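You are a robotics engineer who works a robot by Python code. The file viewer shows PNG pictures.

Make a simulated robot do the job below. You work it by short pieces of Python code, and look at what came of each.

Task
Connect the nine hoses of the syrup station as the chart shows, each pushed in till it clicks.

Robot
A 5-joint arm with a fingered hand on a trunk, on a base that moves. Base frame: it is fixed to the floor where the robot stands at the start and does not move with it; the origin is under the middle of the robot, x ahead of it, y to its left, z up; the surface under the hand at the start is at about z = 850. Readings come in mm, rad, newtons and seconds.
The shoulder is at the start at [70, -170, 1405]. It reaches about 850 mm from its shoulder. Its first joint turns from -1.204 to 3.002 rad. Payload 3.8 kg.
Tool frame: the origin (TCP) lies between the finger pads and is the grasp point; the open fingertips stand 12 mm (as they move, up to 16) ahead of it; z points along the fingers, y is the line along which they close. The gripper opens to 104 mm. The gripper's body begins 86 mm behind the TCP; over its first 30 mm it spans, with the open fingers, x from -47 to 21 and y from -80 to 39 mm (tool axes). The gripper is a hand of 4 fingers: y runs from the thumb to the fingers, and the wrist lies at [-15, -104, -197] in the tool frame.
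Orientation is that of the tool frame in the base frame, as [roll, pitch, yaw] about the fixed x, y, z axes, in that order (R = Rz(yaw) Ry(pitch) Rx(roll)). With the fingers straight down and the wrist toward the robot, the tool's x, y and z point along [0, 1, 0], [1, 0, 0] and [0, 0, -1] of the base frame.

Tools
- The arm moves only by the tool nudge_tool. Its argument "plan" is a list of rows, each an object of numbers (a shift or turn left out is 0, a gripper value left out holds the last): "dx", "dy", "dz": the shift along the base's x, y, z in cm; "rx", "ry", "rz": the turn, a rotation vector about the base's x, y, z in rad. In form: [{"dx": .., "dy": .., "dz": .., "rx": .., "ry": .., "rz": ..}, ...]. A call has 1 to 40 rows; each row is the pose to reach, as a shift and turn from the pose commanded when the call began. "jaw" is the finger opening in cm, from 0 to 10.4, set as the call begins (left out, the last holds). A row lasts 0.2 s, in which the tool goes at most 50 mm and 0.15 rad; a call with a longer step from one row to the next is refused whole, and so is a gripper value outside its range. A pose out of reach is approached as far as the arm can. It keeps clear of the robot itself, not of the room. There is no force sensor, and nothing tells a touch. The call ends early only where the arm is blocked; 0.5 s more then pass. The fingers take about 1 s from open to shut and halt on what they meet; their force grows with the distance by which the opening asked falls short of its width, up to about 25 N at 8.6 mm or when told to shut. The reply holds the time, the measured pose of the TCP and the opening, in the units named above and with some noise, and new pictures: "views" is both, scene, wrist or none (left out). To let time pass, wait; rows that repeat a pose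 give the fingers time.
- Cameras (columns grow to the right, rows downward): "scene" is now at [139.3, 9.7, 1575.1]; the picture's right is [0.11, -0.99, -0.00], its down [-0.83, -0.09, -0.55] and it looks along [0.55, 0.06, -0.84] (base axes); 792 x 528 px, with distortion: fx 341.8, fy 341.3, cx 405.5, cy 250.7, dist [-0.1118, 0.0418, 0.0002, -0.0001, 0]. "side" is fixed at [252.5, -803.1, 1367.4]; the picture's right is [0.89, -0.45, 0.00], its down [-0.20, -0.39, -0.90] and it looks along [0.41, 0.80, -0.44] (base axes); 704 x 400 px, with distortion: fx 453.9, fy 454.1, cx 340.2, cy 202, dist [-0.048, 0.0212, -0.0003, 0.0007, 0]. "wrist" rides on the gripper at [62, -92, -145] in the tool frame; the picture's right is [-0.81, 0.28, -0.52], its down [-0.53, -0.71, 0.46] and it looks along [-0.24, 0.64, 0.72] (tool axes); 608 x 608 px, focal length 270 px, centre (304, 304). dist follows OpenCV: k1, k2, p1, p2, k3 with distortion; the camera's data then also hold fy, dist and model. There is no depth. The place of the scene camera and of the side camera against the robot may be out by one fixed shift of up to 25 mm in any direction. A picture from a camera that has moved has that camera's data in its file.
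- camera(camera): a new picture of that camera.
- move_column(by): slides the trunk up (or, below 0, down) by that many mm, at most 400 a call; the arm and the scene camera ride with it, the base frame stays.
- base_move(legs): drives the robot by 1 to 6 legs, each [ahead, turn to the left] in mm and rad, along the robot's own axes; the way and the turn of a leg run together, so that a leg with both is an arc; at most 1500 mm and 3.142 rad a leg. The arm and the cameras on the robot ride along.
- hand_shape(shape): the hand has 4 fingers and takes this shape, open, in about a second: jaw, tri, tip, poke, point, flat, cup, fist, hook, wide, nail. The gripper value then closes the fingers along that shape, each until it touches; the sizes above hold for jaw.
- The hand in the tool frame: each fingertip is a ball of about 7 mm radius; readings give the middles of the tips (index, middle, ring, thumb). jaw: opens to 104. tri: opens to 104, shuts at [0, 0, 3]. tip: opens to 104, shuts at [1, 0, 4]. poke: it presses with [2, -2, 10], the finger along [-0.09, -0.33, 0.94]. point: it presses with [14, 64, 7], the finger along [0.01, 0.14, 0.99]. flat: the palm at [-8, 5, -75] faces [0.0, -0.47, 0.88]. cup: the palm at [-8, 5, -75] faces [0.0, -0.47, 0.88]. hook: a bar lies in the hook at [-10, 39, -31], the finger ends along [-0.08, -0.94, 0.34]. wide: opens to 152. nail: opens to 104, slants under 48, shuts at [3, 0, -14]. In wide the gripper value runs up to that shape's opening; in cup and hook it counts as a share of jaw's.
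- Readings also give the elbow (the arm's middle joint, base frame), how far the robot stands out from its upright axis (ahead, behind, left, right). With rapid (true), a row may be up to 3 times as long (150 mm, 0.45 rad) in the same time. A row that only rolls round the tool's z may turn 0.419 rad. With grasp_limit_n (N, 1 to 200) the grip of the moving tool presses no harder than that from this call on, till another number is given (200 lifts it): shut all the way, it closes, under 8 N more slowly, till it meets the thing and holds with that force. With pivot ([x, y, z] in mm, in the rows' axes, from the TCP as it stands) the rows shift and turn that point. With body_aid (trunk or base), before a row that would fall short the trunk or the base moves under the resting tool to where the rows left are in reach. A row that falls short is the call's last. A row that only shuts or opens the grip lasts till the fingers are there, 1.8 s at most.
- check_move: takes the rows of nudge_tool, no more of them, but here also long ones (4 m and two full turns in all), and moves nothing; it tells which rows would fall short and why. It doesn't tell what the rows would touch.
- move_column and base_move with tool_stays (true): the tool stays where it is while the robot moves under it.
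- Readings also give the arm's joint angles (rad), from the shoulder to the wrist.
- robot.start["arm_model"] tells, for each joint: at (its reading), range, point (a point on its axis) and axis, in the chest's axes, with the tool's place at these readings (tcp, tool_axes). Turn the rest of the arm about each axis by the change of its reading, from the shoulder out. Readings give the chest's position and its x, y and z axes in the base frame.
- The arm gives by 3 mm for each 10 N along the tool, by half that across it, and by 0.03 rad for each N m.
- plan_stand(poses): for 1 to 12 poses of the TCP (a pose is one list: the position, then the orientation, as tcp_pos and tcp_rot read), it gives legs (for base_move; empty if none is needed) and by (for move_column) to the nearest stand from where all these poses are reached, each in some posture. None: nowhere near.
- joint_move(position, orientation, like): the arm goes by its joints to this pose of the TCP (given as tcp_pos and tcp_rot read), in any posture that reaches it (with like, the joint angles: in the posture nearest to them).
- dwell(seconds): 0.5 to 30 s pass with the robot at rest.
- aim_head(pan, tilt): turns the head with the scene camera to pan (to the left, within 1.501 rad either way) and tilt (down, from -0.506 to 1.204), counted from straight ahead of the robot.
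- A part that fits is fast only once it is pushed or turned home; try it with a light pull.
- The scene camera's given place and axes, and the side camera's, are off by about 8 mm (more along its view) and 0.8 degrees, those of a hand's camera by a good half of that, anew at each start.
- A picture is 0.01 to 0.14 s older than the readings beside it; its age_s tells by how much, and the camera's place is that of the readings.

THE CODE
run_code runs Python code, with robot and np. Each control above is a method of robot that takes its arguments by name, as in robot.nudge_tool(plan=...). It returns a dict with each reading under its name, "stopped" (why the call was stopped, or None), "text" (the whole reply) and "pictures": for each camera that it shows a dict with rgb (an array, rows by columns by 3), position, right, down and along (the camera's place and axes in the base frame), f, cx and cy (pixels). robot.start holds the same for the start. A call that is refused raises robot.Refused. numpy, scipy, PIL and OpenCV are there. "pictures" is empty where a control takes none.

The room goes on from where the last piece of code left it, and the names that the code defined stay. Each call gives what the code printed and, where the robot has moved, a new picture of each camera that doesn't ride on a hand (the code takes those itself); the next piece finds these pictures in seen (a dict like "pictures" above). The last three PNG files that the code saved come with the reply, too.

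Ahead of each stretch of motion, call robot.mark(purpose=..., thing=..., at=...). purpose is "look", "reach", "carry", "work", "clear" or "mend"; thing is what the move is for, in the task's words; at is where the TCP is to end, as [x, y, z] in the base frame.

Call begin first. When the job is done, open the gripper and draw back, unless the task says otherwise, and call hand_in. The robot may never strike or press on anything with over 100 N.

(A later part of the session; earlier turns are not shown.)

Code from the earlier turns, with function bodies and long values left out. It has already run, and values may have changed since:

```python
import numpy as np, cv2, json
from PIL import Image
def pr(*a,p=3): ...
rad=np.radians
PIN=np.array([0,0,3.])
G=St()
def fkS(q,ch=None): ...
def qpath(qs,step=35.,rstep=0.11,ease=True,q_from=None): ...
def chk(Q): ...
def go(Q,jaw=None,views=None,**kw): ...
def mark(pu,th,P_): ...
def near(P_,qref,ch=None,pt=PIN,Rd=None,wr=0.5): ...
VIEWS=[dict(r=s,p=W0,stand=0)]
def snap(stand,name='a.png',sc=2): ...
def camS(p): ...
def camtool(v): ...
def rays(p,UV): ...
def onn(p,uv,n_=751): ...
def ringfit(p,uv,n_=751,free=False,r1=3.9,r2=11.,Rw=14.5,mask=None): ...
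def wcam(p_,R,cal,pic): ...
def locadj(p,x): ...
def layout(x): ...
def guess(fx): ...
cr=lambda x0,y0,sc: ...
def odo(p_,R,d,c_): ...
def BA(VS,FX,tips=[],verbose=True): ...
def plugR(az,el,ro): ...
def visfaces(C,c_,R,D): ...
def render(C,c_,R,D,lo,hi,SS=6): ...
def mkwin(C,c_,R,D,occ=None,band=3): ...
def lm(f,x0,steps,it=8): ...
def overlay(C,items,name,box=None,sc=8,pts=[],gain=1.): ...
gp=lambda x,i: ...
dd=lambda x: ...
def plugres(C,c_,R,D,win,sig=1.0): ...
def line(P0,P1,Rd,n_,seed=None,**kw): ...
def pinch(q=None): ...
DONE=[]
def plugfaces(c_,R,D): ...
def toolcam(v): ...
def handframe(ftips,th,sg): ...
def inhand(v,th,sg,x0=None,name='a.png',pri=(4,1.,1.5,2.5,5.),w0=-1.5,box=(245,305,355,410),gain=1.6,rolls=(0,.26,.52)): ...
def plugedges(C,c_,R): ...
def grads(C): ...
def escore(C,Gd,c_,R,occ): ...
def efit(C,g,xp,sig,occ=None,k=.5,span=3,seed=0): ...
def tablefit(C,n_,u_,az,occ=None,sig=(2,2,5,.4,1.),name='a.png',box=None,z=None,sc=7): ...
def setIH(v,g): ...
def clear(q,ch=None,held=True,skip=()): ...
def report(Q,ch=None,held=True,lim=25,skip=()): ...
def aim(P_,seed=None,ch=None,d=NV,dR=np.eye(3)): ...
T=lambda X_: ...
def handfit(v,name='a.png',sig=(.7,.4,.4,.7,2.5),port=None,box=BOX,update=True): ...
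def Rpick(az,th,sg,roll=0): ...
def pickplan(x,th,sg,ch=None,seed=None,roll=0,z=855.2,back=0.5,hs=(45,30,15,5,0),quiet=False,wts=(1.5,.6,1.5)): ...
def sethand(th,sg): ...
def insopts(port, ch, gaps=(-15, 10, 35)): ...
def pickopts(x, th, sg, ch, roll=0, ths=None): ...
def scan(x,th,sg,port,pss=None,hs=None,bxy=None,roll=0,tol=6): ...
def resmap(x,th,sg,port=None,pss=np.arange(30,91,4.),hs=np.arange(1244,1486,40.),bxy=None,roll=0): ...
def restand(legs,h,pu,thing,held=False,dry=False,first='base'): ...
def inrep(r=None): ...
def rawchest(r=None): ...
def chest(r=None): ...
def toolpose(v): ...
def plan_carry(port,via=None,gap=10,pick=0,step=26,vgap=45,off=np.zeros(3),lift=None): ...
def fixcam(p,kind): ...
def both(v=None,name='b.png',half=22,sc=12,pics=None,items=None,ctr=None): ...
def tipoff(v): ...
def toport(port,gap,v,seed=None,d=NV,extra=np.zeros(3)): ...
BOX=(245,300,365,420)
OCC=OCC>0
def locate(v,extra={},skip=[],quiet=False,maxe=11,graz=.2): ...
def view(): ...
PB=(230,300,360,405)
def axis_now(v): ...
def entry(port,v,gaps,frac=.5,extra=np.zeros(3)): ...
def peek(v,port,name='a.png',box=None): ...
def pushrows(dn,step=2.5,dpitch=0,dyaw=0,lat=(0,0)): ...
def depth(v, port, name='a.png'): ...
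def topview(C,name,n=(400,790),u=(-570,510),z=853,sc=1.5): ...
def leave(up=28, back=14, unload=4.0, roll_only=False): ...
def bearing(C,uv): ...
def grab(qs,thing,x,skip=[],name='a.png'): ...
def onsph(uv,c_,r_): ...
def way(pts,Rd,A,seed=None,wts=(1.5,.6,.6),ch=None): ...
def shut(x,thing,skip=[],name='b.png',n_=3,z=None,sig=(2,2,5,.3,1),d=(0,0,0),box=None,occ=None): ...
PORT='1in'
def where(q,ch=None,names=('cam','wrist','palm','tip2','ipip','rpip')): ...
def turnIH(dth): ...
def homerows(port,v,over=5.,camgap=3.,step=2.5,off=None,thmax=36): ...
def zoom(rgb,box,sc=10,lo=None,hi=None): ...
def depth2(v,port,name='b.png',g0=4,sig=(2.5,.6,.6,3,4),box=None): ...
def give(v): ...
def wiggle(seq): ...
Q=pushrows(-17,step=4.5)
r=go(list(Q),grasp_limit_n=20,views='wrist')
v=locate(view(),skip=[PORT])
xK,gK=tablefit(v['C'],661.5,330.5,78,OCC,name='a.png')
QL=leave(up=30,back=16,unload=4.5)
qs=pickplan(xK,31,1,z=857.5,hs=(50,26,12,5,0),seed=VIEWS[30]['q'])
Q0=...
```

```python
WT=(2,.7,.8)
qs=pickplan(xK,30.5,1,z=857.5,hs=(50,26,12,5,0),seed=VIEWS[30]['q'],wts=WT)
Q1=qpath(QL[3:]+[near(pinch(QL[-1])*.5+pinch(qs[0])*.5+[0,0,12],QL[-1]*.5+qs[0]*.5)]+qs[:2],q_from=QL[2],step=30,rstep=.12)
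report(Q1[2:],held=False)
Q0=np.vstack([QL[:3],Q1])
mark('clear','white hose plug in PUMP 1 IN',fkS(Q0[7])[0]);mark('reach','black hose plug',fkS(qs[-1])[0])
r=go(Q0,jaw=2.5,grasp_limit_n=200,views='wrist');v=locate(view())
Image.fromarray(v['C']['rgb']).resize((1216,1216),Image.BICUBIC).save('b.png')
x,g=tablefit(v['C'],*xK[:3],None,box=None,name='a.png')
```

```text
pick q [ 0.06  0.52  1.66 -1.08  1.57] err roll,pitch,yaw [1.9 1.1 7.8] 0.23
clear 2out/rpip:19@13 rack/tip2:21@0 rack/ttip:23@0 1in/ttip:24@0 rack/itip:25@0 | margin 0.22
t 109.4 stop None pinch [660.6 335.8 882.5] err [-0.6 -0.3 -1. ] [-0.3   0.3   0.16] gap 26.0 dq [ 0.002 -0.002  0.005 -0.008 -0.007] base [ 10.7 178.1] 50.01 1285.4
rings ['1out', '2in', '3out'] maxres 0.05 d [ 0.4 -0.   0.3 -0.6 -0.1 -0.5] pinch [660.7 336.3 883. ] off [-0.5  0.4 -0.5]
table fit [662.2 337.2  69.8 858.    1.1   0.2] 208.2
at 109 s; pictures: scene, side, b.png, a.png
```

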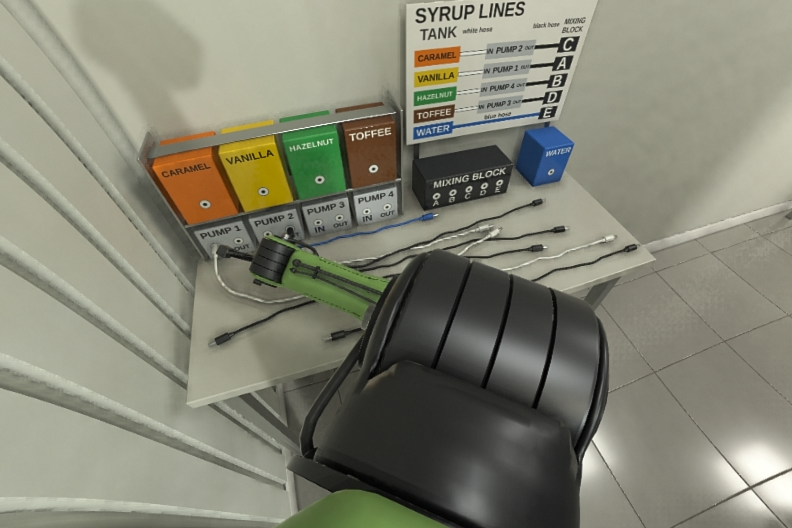

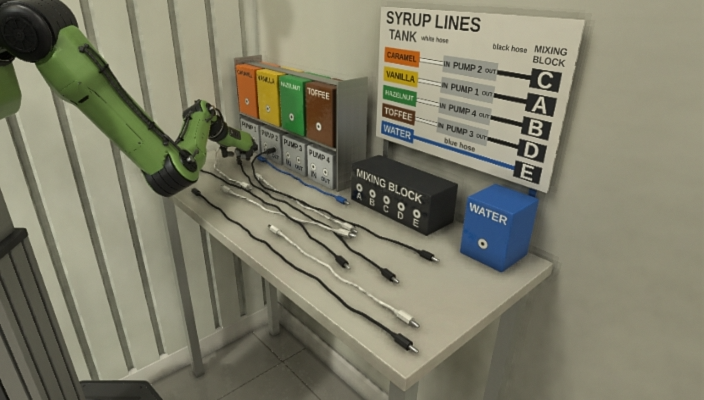

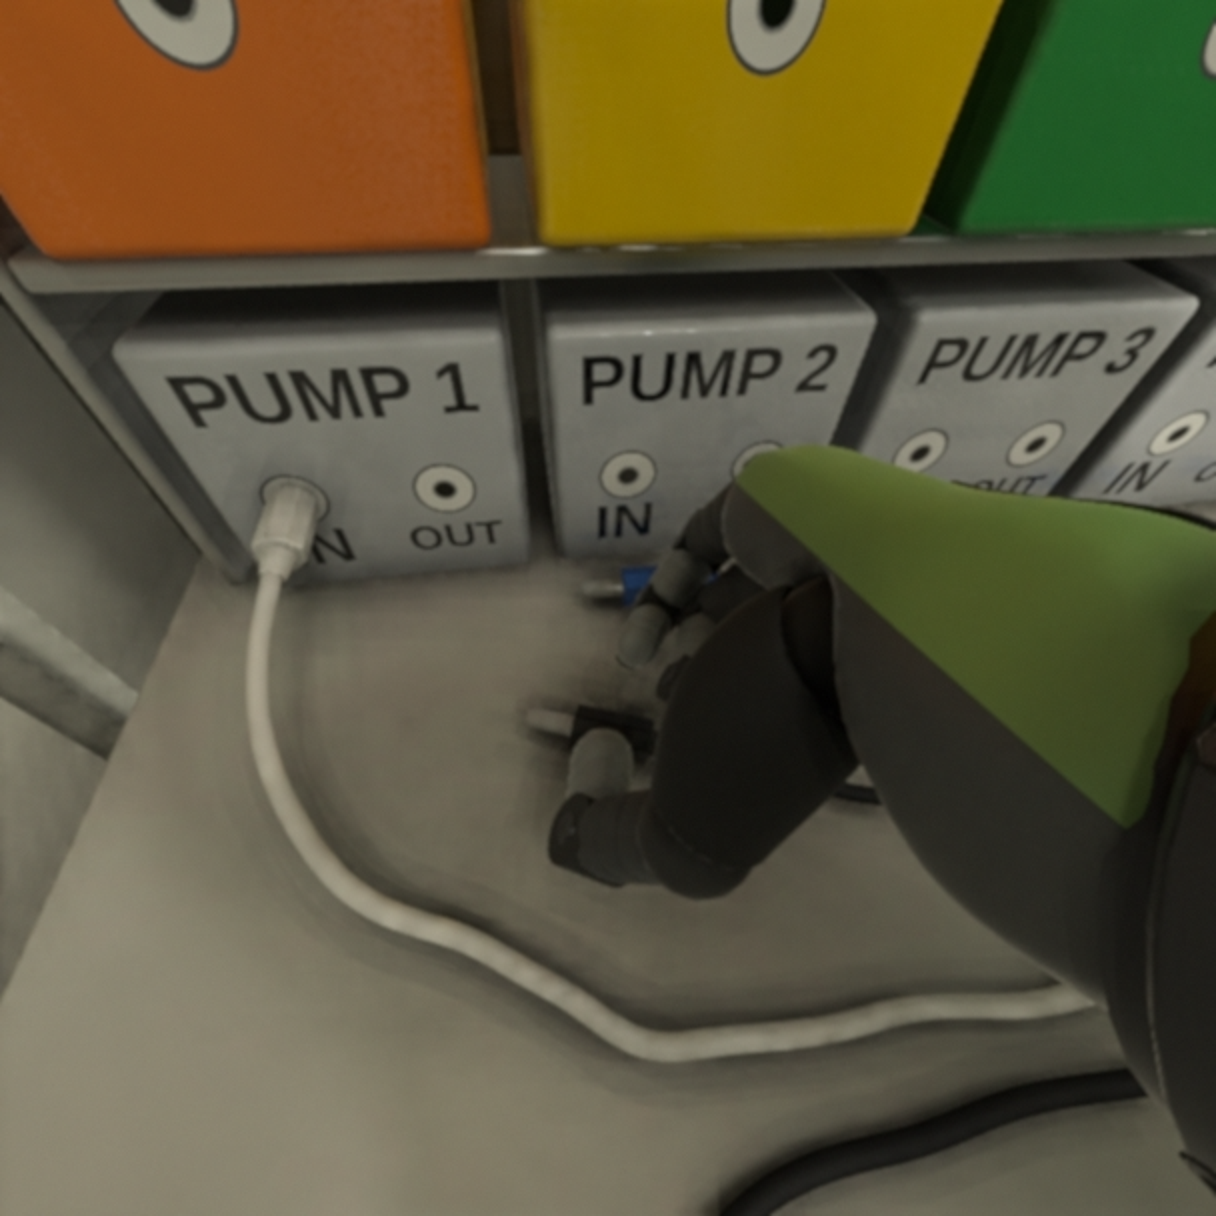

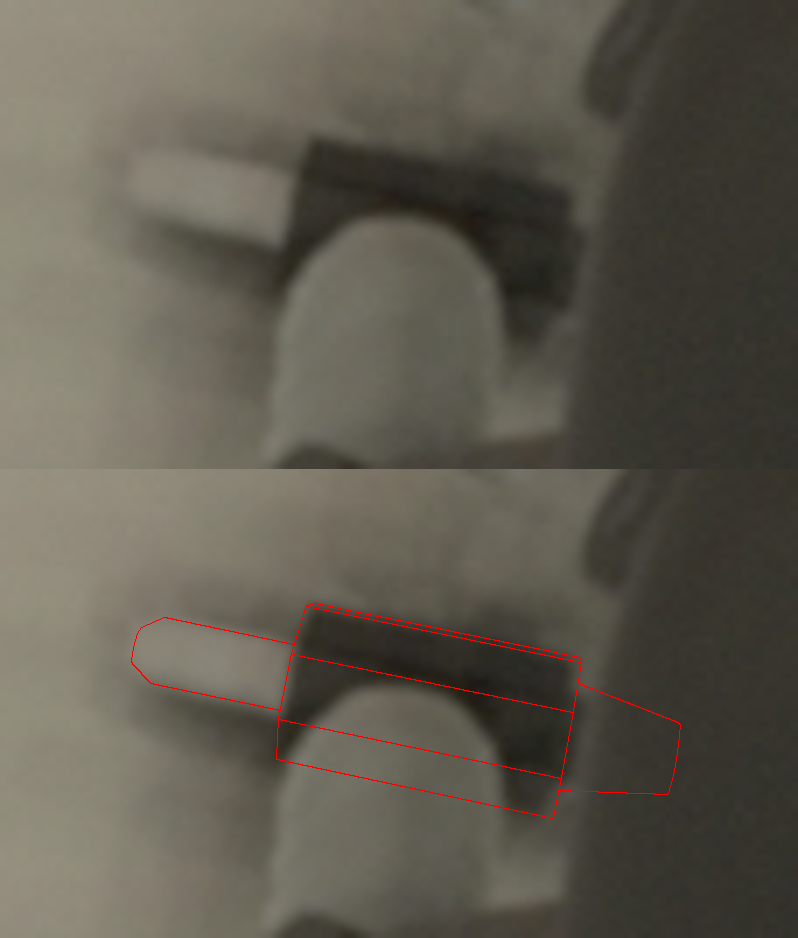

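```python
def pick(x,thing,th,sg=1,wts=(1.5,.6,1.5),back=2.,z=857.6,roll=0,hs=(14,5,0),box=None,occ=None,zt=858.6,skip=[],tol=3.5,zp=None):
    G.th=th;G.sg=sg
    qs=pickplan(x,th,sg,z=z,hs=hs,wts=wts,back=back,roll=roll);Q=qpath(qs,step=13);mark('reach',thing,fkS(Q[-1])[0])
    r=go(Q,views='wrist');v=locate(view(),skip=skip);Tp,TR=v['T']
    x,g=tablefit(v['C'],*x[:3],None,box=box or BOX,name='a.png',z=zp)
    ft=np.array(r['fingertips']);tp=[Tp+TR@ft[i] for i in(0,3)];A=plugR(rad(x[2]),0,0);d=A.T@(Tp+TR@PIN-g[0])
    pr('tips z',[round(t_[2],1) for t_ in tp],'pinch-plug (fwd,left,up)',d,p=1)
    corr=A@np.array([-back-d[0],-d[1]*.7,0]);corr[2]=np.clip(zt-(Tp+TR@PIN)[2],-1.2,1.2)
    if np.abs(corr).max()>tol or r['stopped']: print('NOT SHUT',corr);return x,g,v
    return shut(x,thing,skip=skip,d=corr,box=box,occ=occ,z=zp)
x,g,v=pick(np.array([662,337,69.3]),'black hose plug',30.5,wts=WT)
```

```text
pick q [ 0.05  0.52  1.66 -1.08  1.57] err roll,pitch,yaw [1.6 1.1 6.8] 0.2
t 110.7 stop None pinch [659.5 335.7 859.5] err [-1.9  0.7  1.8] [-0.05  0.22  0.08] gap 26.3 dq [ 0.002 -0.004  0.007 -0.013 -0.005] base [ 10.7 178.1] 50.01 1285.4
rings ['1out', '2in', '3in', '3out'] maxres 0.08 d [ 0.7  0.1 -1.  -0.6  0.5 -2.2] pinch [660.4 335.6 858.9] off [-1.   0.6  1.2]
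table fit [662.8 336.   65.4 857.9   0.8   0.3] 228.9
tips z [np.float64(857.8), np.float64(858.2)] pinch-plug (fwd,left,up) [-1.4  2.   1. ]
t 111.8 stop None pinch [660.2 334.  857.6] err [-2.2  0.1  0.1] [-0.19  0.16  0.08] gap 13.6 dq [ 0.001 -0.003  0.007 -0.012 -0.005] base [ 10.7 178.1] 50.01 1285.4
rings ['1out', '2in', '3in', '3out'] maxres 0.05 d [ 1.2 -0.6  0.2 -1.6  0.2 -0.4] pinch [661.8 334.3 858.1] off [-0.6  0.4  0.7]
tips [array([671.9, 331.7, 858.8]), array([646.1, 338.8, 858.6])] [[4.4, 9.0, -14.5], [-8.9, -4.0, -48.1], [-25.7, -6.3, -55.2], [2.1, -17.6, -15.1]]
table fit [661.5 336.9  67.6 857.8  -0.1   0.2] 222.3
plug centre vs tips (fwd,left,up) [ 2.3 -2.  -0.9] yaw -6.8 theta 31.2 tip dist 26.7
at 112 s; pictures: scene, side, a.png, b.png
```

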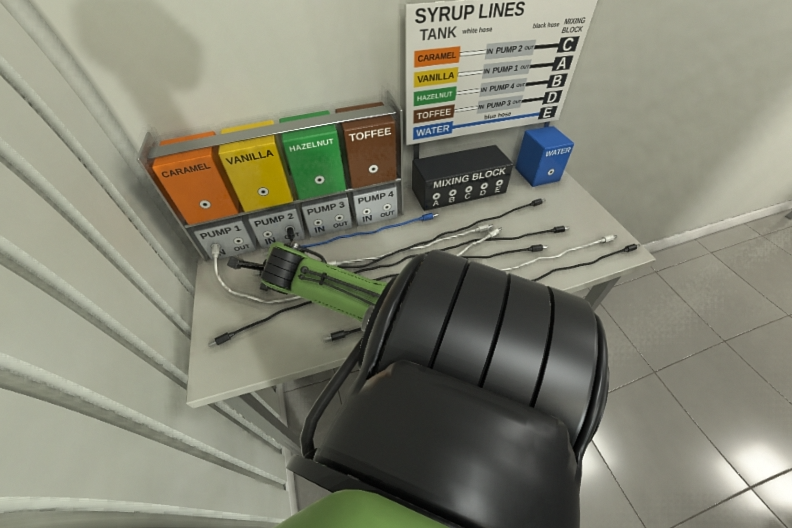

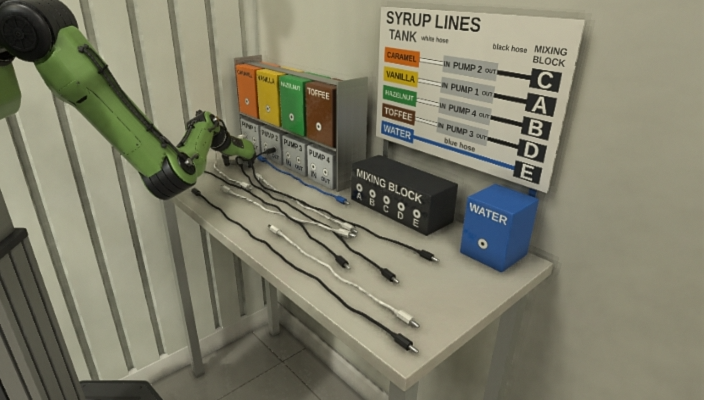

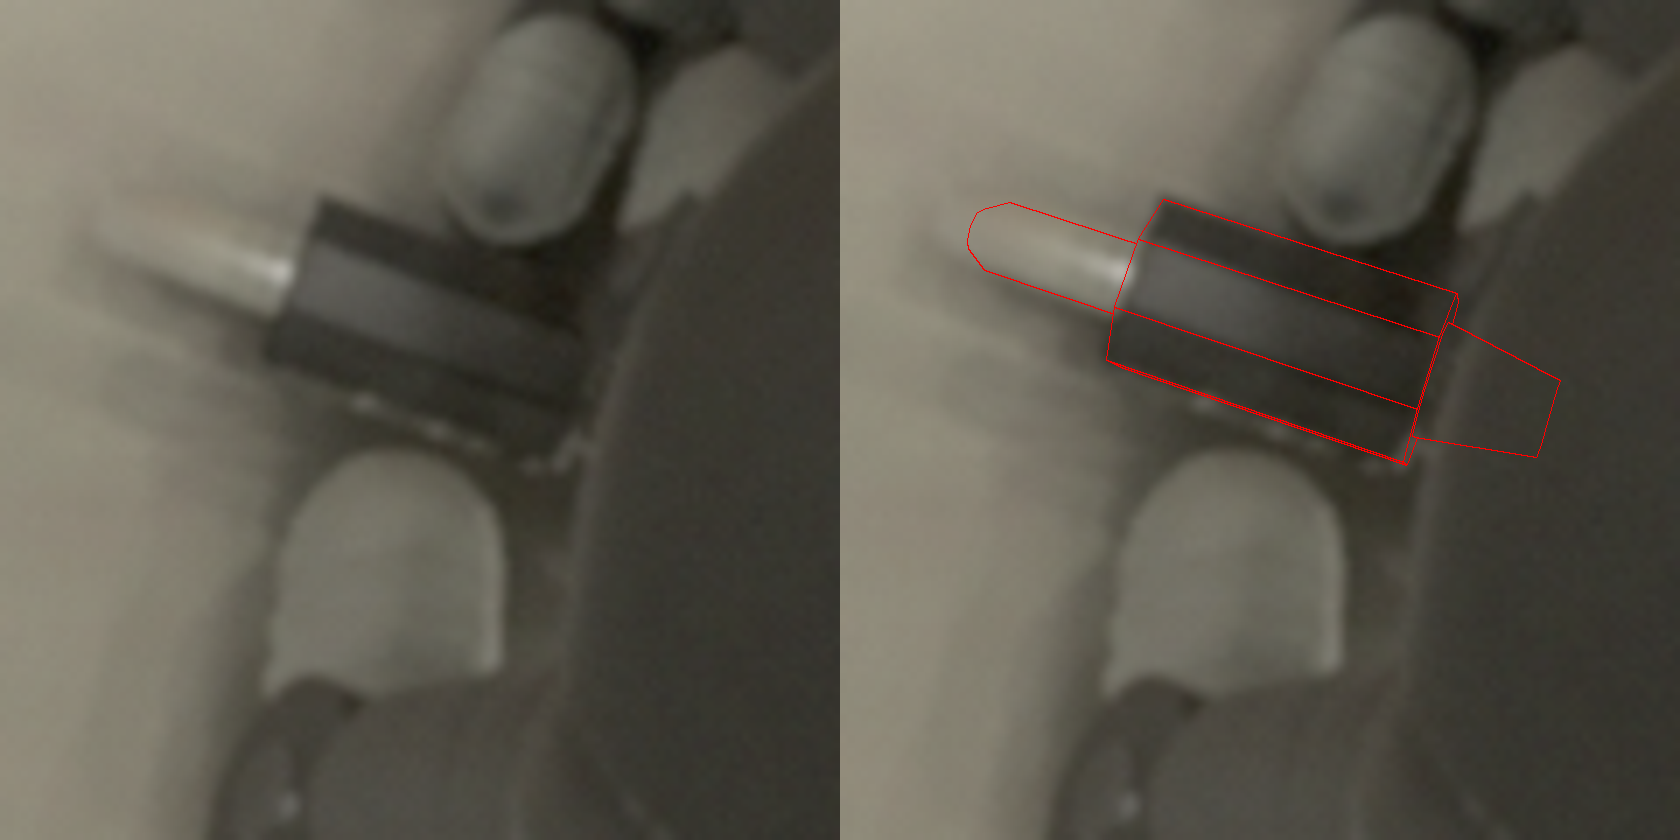

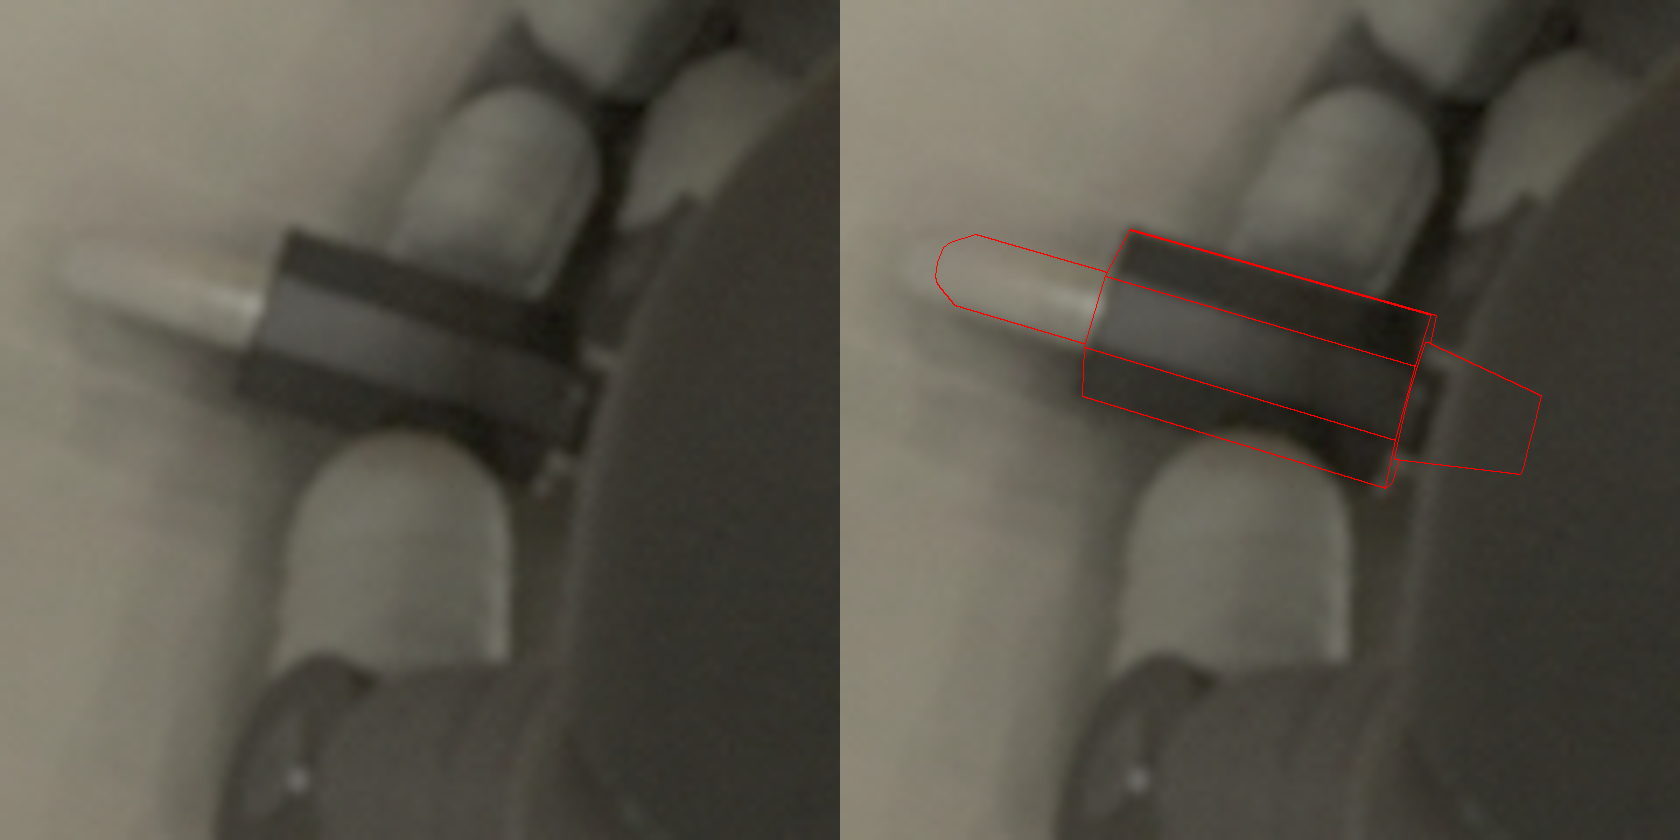

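```python
PORT='1out'
Q=plan_carry(PORT,via=[(676,362,889)],gap=10,vgap=24,lift=[near(pinch(G.q)+[0,1,13],G.q)])
for q in Q: 
    p_,R=fkS(q);print((p_+R@G.c).round(),(R@G.ax).round(2))
```

```text
[([38, 39, 40], [0.6, 0.4, 1.2, -1.5, 2.6])]
14 every row is in reach
clear rack/ntip:9@11 table/rpip:11@0 table/itip:13@0 table/plug:14@0 table/rdip:15@0 table/ttip:15@0 table/idip:16@0 table/mpip:18@0 table/tip2:19@0 table/mdip:20@0 table/ntip:21@0 2out/ipip:22@0 | margin 0.37
clear rack/ntip:-16@0 rack/plug:5@0 rack/itip:7@0 rack/ttip:9@0 rack/idip:10@0 rack/tip2:10@0 rack/imid:13@0 table/rpip:18@0 rack/ipip:18@0 1in/tip2:19@0 rack/cam:21@0 table/mpip:22@0 | margin 0.4
[662. 338. 866.] [0.38 0.93 0.01]
[662. 335. 868.] [0.42 0.91 0.01]
[665. 340. 871.] [0.51 0.86 0.04]
[668. 347. 876.] [0.59 0.81 0.07]
[671. 354. 882.] [0.66 0.74 0.1 ]
[675. 361. 887.] [0.73 0.67 0.12]
[678. 367. 891.] [0.79 0.59 0.12]
[681. 370. 893.] [0.85 0.51 0.11]
[682. 372. 893.] [0.9  0.42 0.09]
[684. 375. 893.] [0.95 0.32 0.07]
[689. 378. 894.] [0.98 0.22 0.04]
[697. 384. 898.] [0.99 0.11 0.03]
[706. 386. 896.] [1.   0.04 0.01]
[711. 387. 895.] [ 1. -0.  0.]
at 112 s; pictures: scene, side
```

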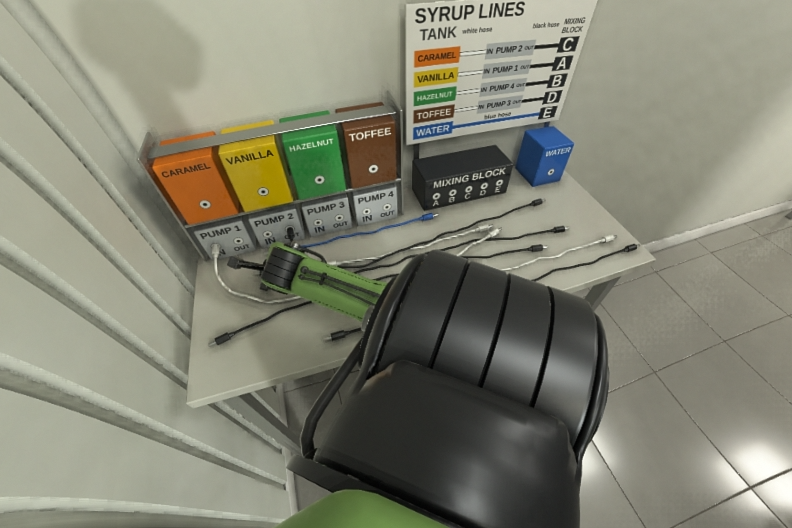

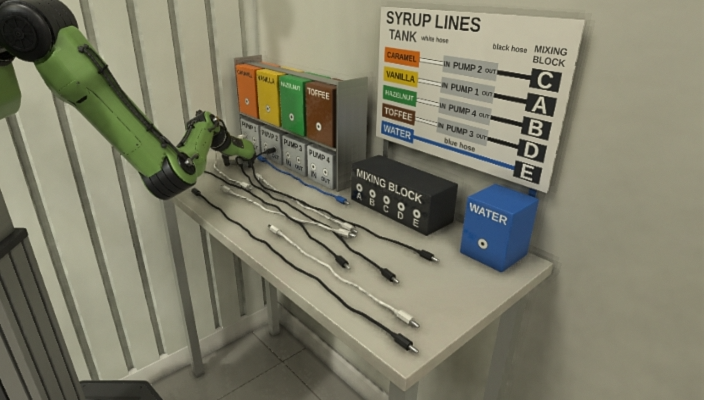

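```python
def big(v,name='b.png',s=2): Image.fromarray(v['C']['rgb']).resize((608*s,608*s),Image.BICUBIC).save(name)
mark('carry','black hose plug to PUMP 1 OUT',fkS(Q[-1])[0])
r=go([G.q]+list(Q),grasp_limit_n=14,views='wrist');v=locate(view(),skip=[PORT]);big(v)
handfit(v,sig=(1,.6,.6,3.5,2),port=PORT,box=PB);inrep()
```

```text
t 115.4 stop None pinch [706.3 385.4 895. ] err [-1.9 -0.3  0.4] [ 0.03 -0.16  0.36] gap 8.7 dq [-0.008  0.001  0.014 -0.003 -0.004] base [ 10.7 178.1] 50.01 1285.4
rings ['2in', '3in'] maxres 0.02 d [ 0.7  0.5 -0.3  0.7  0.1 -0.4] pinch [706.6 385.7 894.3] off [-1.5 -0.1 -0.3]
in hand change [ 0.9 -1.7  0.3  5.9  2.8  0.8] 259 tip moved [0.7 1.4 1.7]
tip-port [-10.9  -0.    1.9] axis deg [2.9 6.1]
plug centre vs tips (fwd,left,up) [ 2.9 -1.1  0.3] yaw -0.7 theta 28.0 tip dist 26.5
at 115 s; pictures: scene, side, b.png, a.png
```

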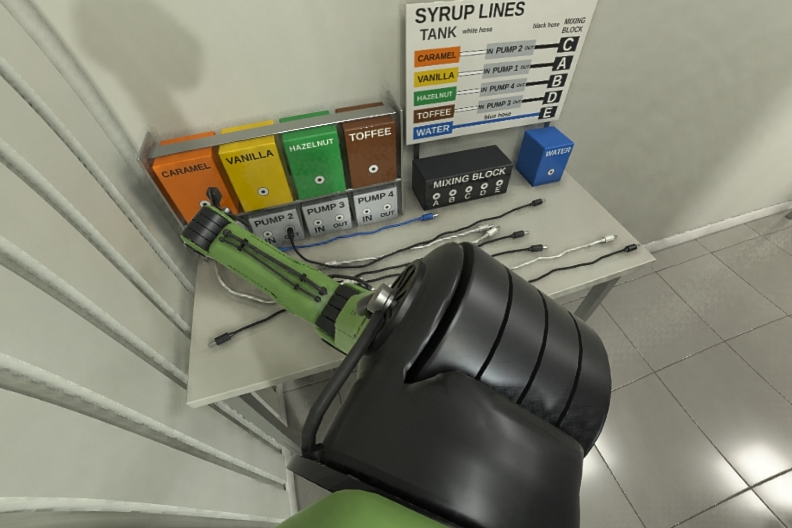

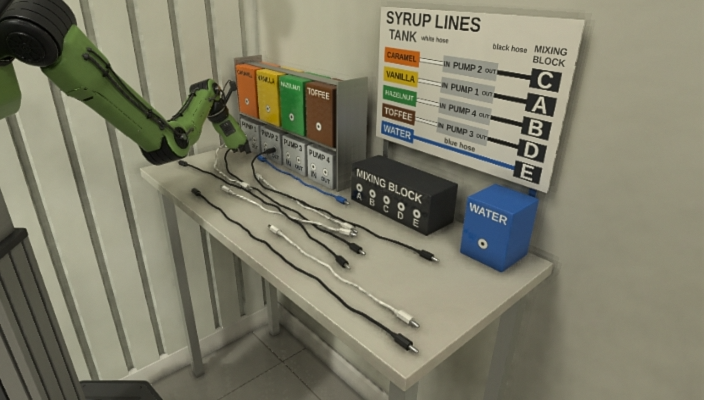

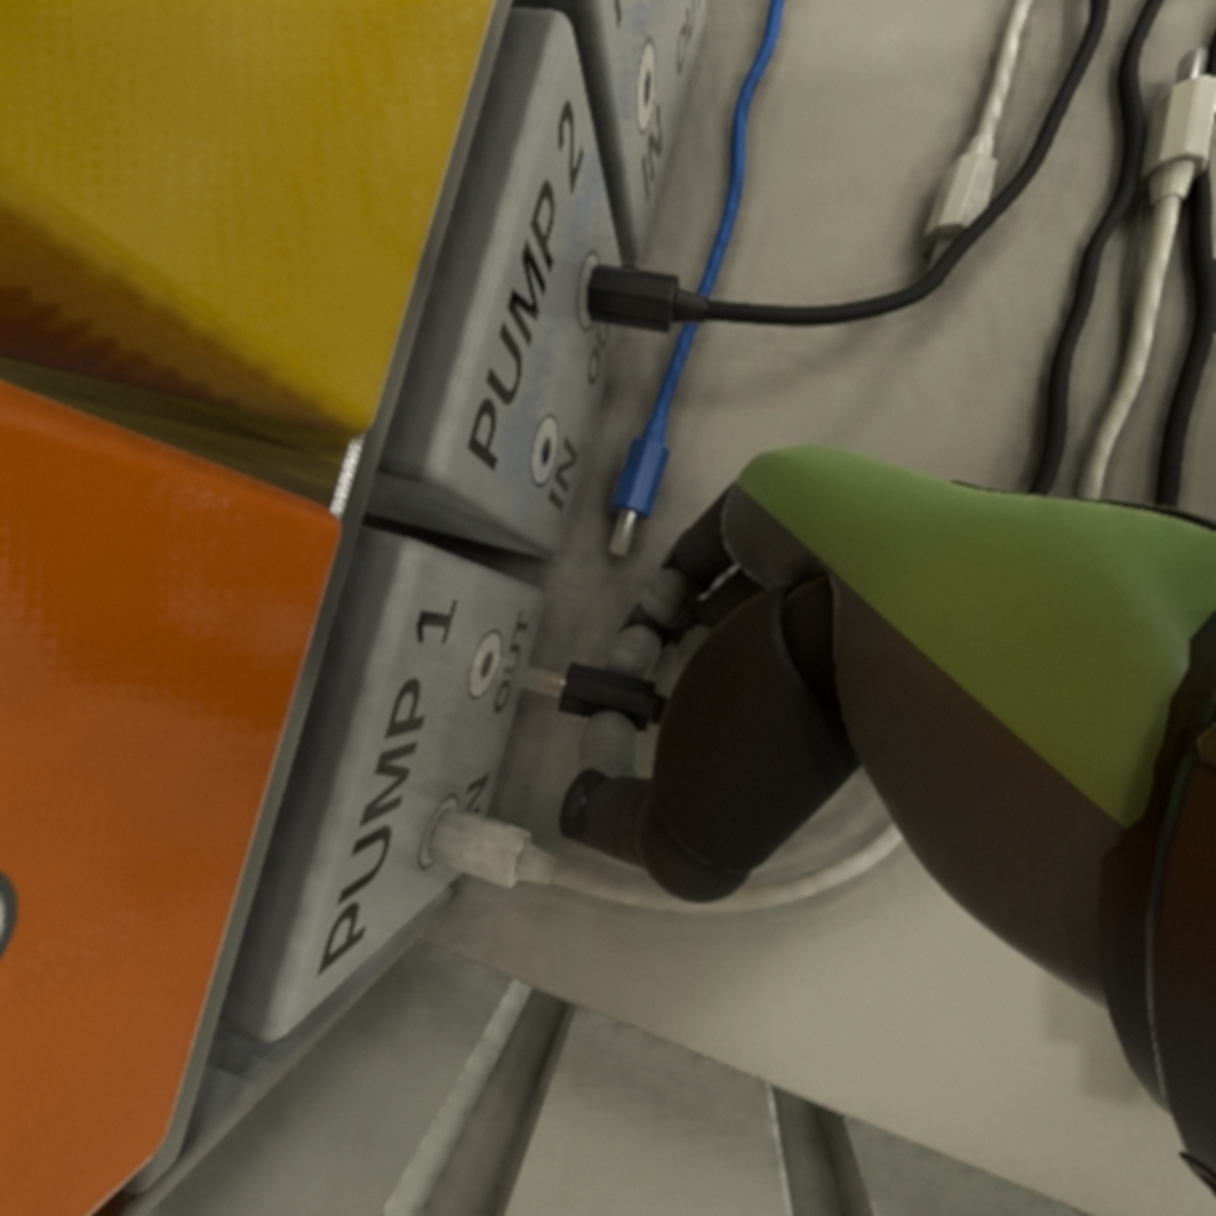

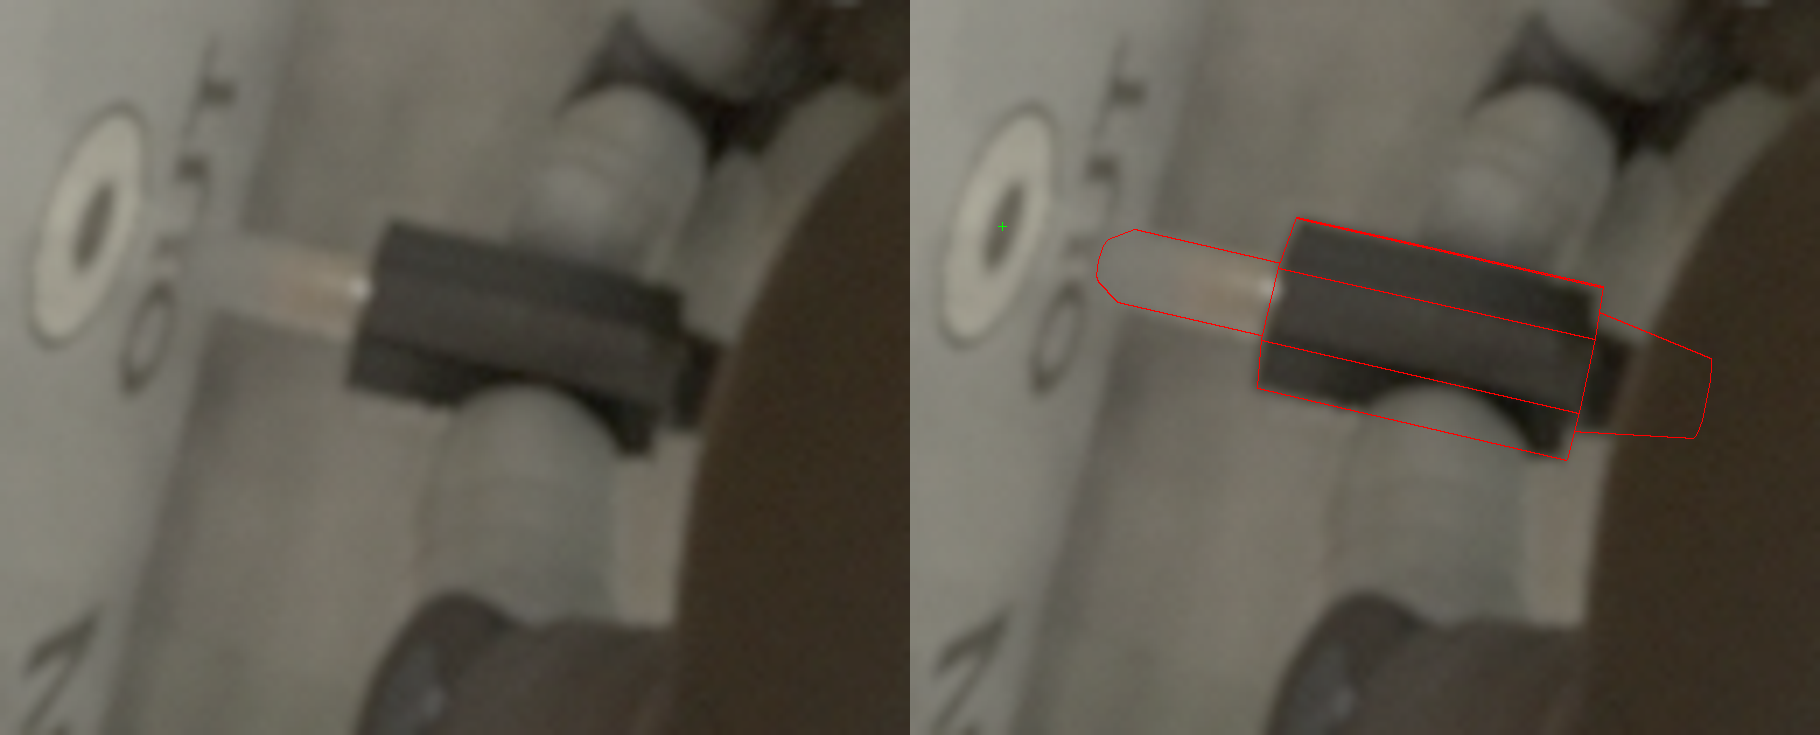

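```python
Q=entry(PORT,v,[9,6,3.5,1.5,-.5,-2.5],frac=.7,extra=np.array([0,0,.2]));report(Q,lim=12)
mark('work','black hose plug into PUMP 1 OUT',fkS(Q[-1])[0])
r=go(Q,views='wrist');v=locate(view(),skip=[PORT]);peek(v,PORT);inrep();print(give(v)[0].mean(0))
```

```text
clear rack/ntip:-5@5 | margin 0.38
t 116.9 stop None pinch [719.1 387.8 894.9] err [-2.4  0.9 -0.4] [0.06 0.03 0.22] gap 8.6 dq [-0.007 -0.003  0.012 -0.006 -0.001] base [ 10.7 178.1] 50.01 1285.4
rings ['2in'] maxres 0.01 d [ 0.8  0.4  0.  -0.   0.   0.3] pinch [719.7 387.1 894.6] off [-1.7  0.2 -0.6]
tip-port (if unmoved in hand) [ 2.3  0.2 -0.2] axis [0.8 1.7]
plug centre vs tips (fwd,left,up) [ 2.6 -0.7  0.1] yaw 0.9 theta 28.0 tip dist 25.9
[-2.66  0.12 -0.53]
at 117 s; pictures: scene, side, a.png
```

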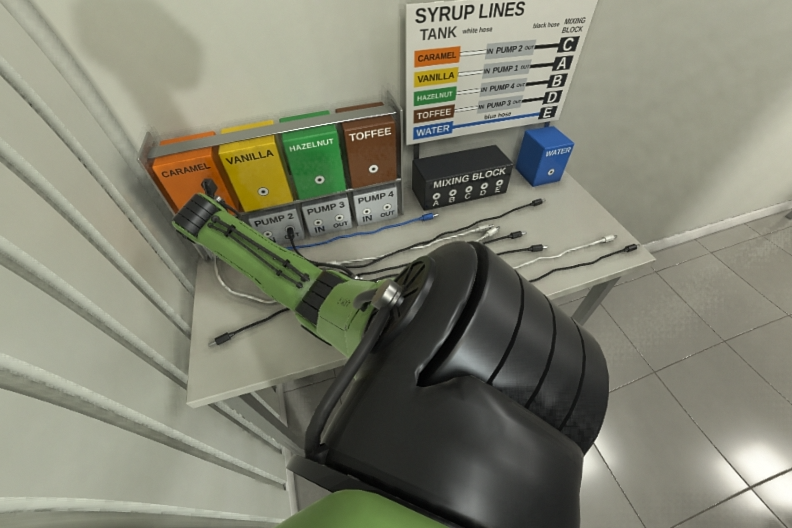

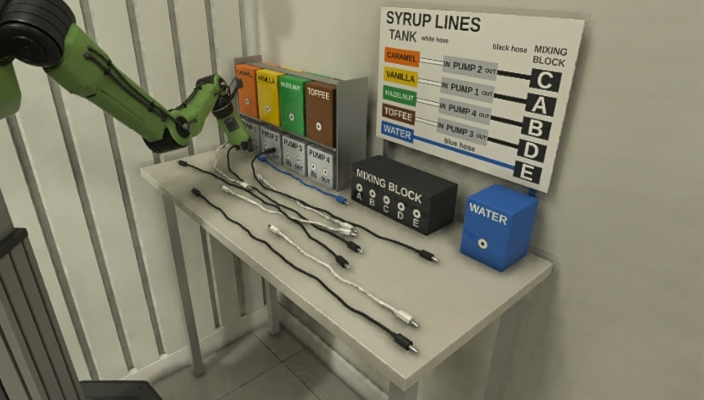

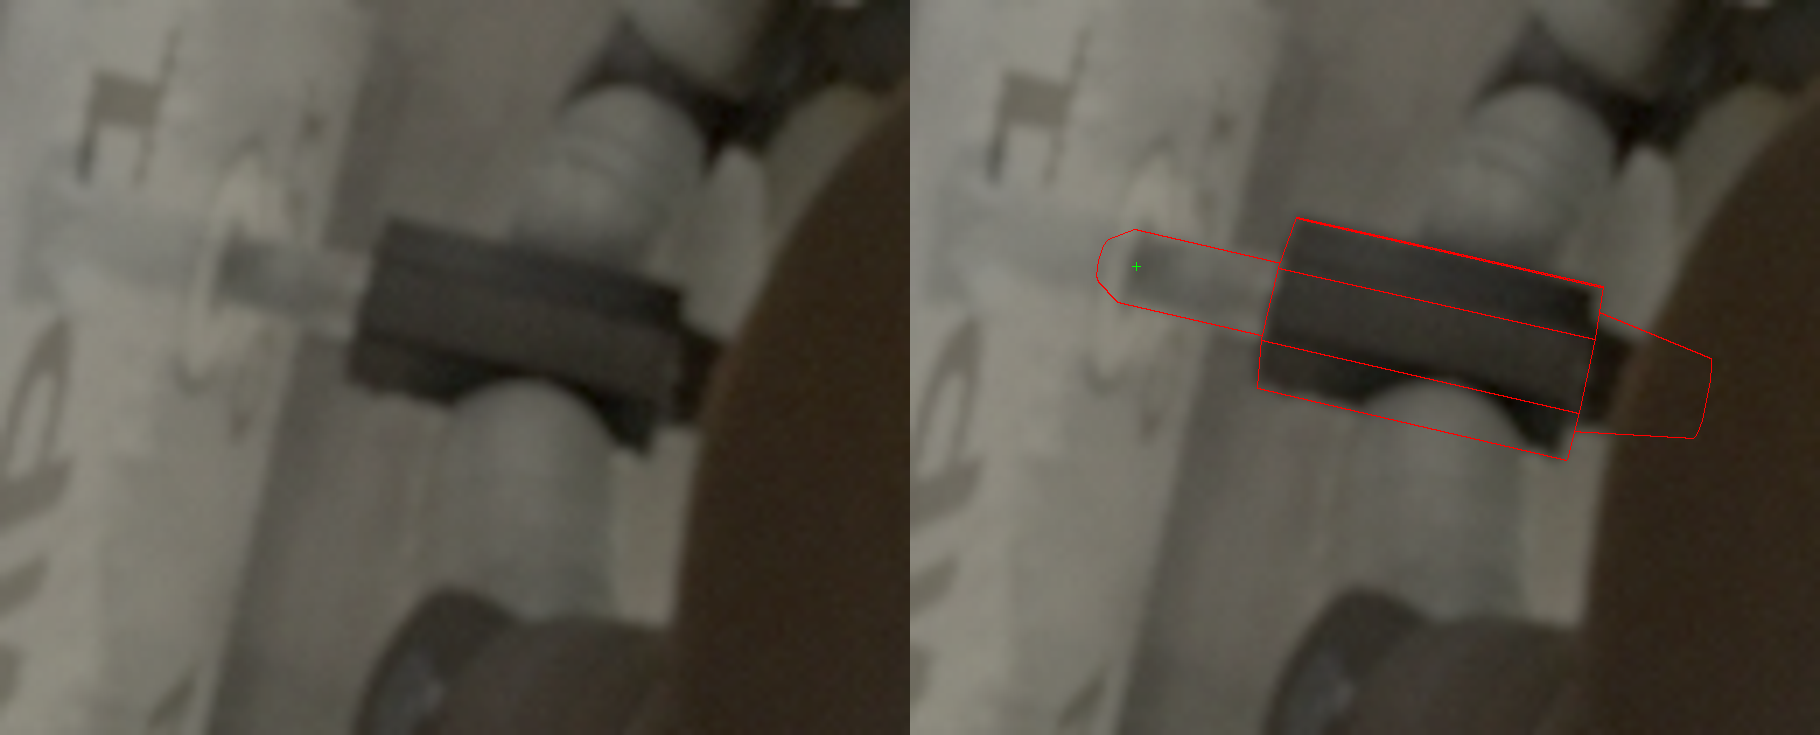

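```python
Q=homerows(PORT,v,over=7.5,camgap=4);report(Q,lim=10)
mark('work','black hose plug into PUMP 1 OUT',fkS(Q[-1])[0])
r=go(list(Q)+[Q[-1]],grasp_limit_n=22,views='wrist');v=locate(view(),skip=[PORT]);print(give(v)[0].mean(0),r['fingertips'])
xd,gd=depth2(v,PORT,g0=2.5,name='a.png')
```

```text
swivel 1 cam gap 6.117769717475198 travel [18.7  0.2  1. ] axis from [1.1 1. ] roll 36.24004553132133
clear rack/ntip:-24@7 rack/plug:-2@7 rack/cam:-1@7 rack/tip2:0@7 rack/ttip:1@7 rack/itip:2@7 rack/idip:6@7 rack/imid:10@7 | margin 0.39
t 118.9 stop None pinch [733.2 387.3 894.5] err [-7.   0.1 -1.9] [-0.19  0.16  0.06] gap 8.0 dq [-0.014 -0.004  0.021 -0.014  0.005] base [ 10.7 178.1] 50.01 1285.4
rings [] maxres 0.0 d [0. 0. 0. 0. 0. 0.] pinch [733.5 386.9 894.6] off [-6.7 -0.3 -1.7]
[-6.27 -0.23 -1.85] [[3.5, 11.4, -12.6], [-9.2, -2.2, -59.4], [-24.9, -4.3, -65.7], [1.3, -12.6, -14.7]]
shoulder gap,du,dz,yaw,pitch [-0.  -0.6 -0.1 -0.6 11.7  0. ] 231
tips in plug frame [array([-3.1, -9.2, -5.9]), array([-1.5,  9.8,  9. ])]
at 119 s; pictures: scene, side, a.png
```

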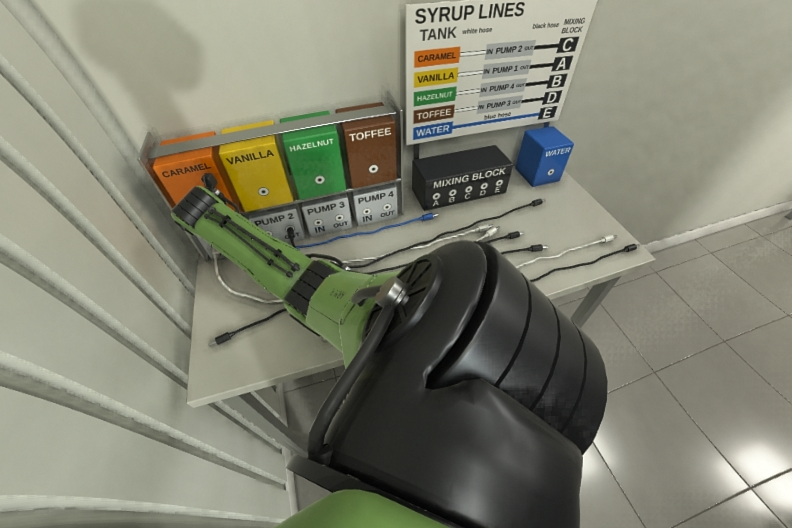

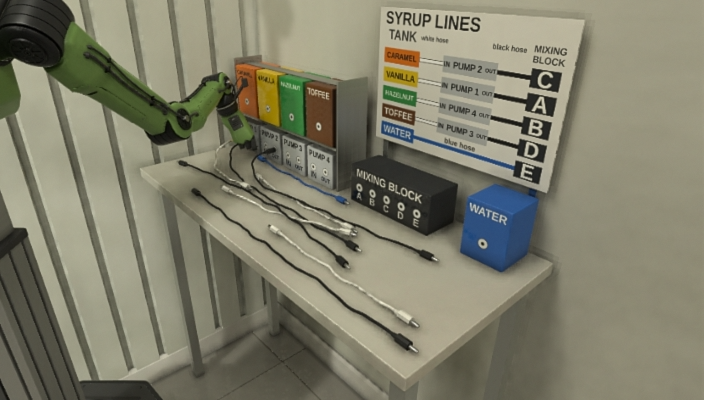

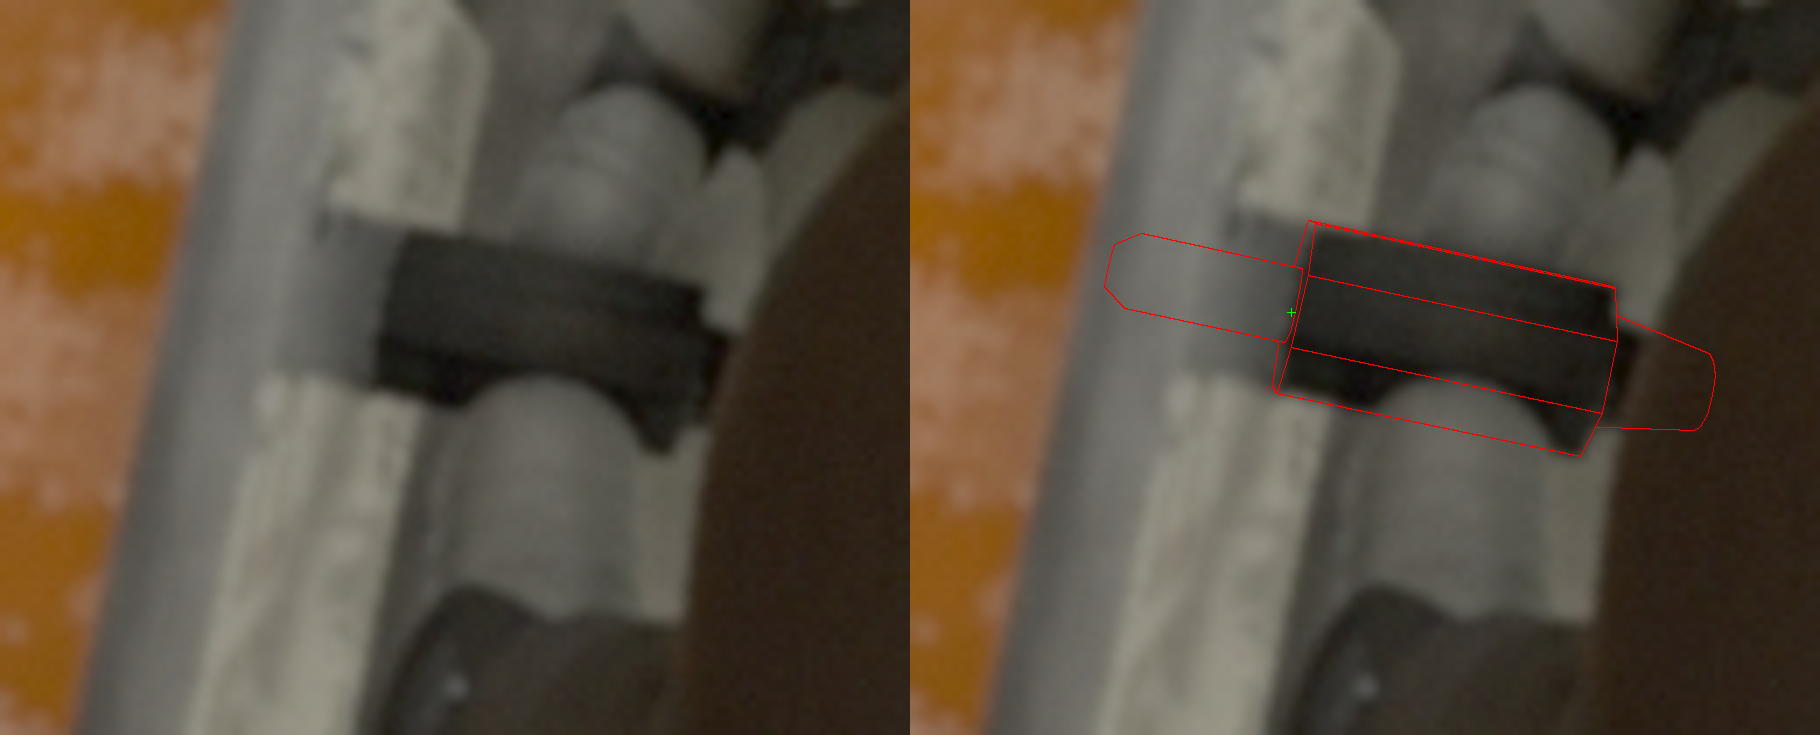

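```python
def pulltest(port,thing,v,box=None):
    gv=give(v)[0].mean(0);Q=pushrows(gv[0]-6.2,step=4.5,lat=(0,float(np.clip(gv[2]*.5,-1,1))))
    mark('work',thing+': light pull',fkS(Q[-1])[0]);r=go(list(Q),grasp_limit_n=20,views='wrist');v2=locate(view(),skip=[port],quiet=True);print('give',give(v2)[0].mean(0),'hand moved',pinch(v2['q'])+give(v2)[0].mean(0)-pinch(v['q'])-gv)
    bx=box or PB;Image.fromarray(np.hstack([zoom(v['C']['rgb'],bx,7),zoom(v2['C']['rgb'],bx,7)])).save('a.png');return v2
v=pulltest(PORT,'black hose plug in PUMP 1 OUT',v);big(v)
```

```text
t 119.9 stop None pinch [730.2 387.5 895.2] err [ 2.4  0.5 -0.2] [ 0.22 -0.01  0.18] gap 6.8 dq [ 0.006  0.    -0.006  0.004 -0.002] base [ 10.7 178.1] 50.01 1285.4
give [ 2.46  0.23 -0.02] hand moved [-3.74  0.46  0.91]
at 120 s; pictures: scene, side, a.png, b.png
```

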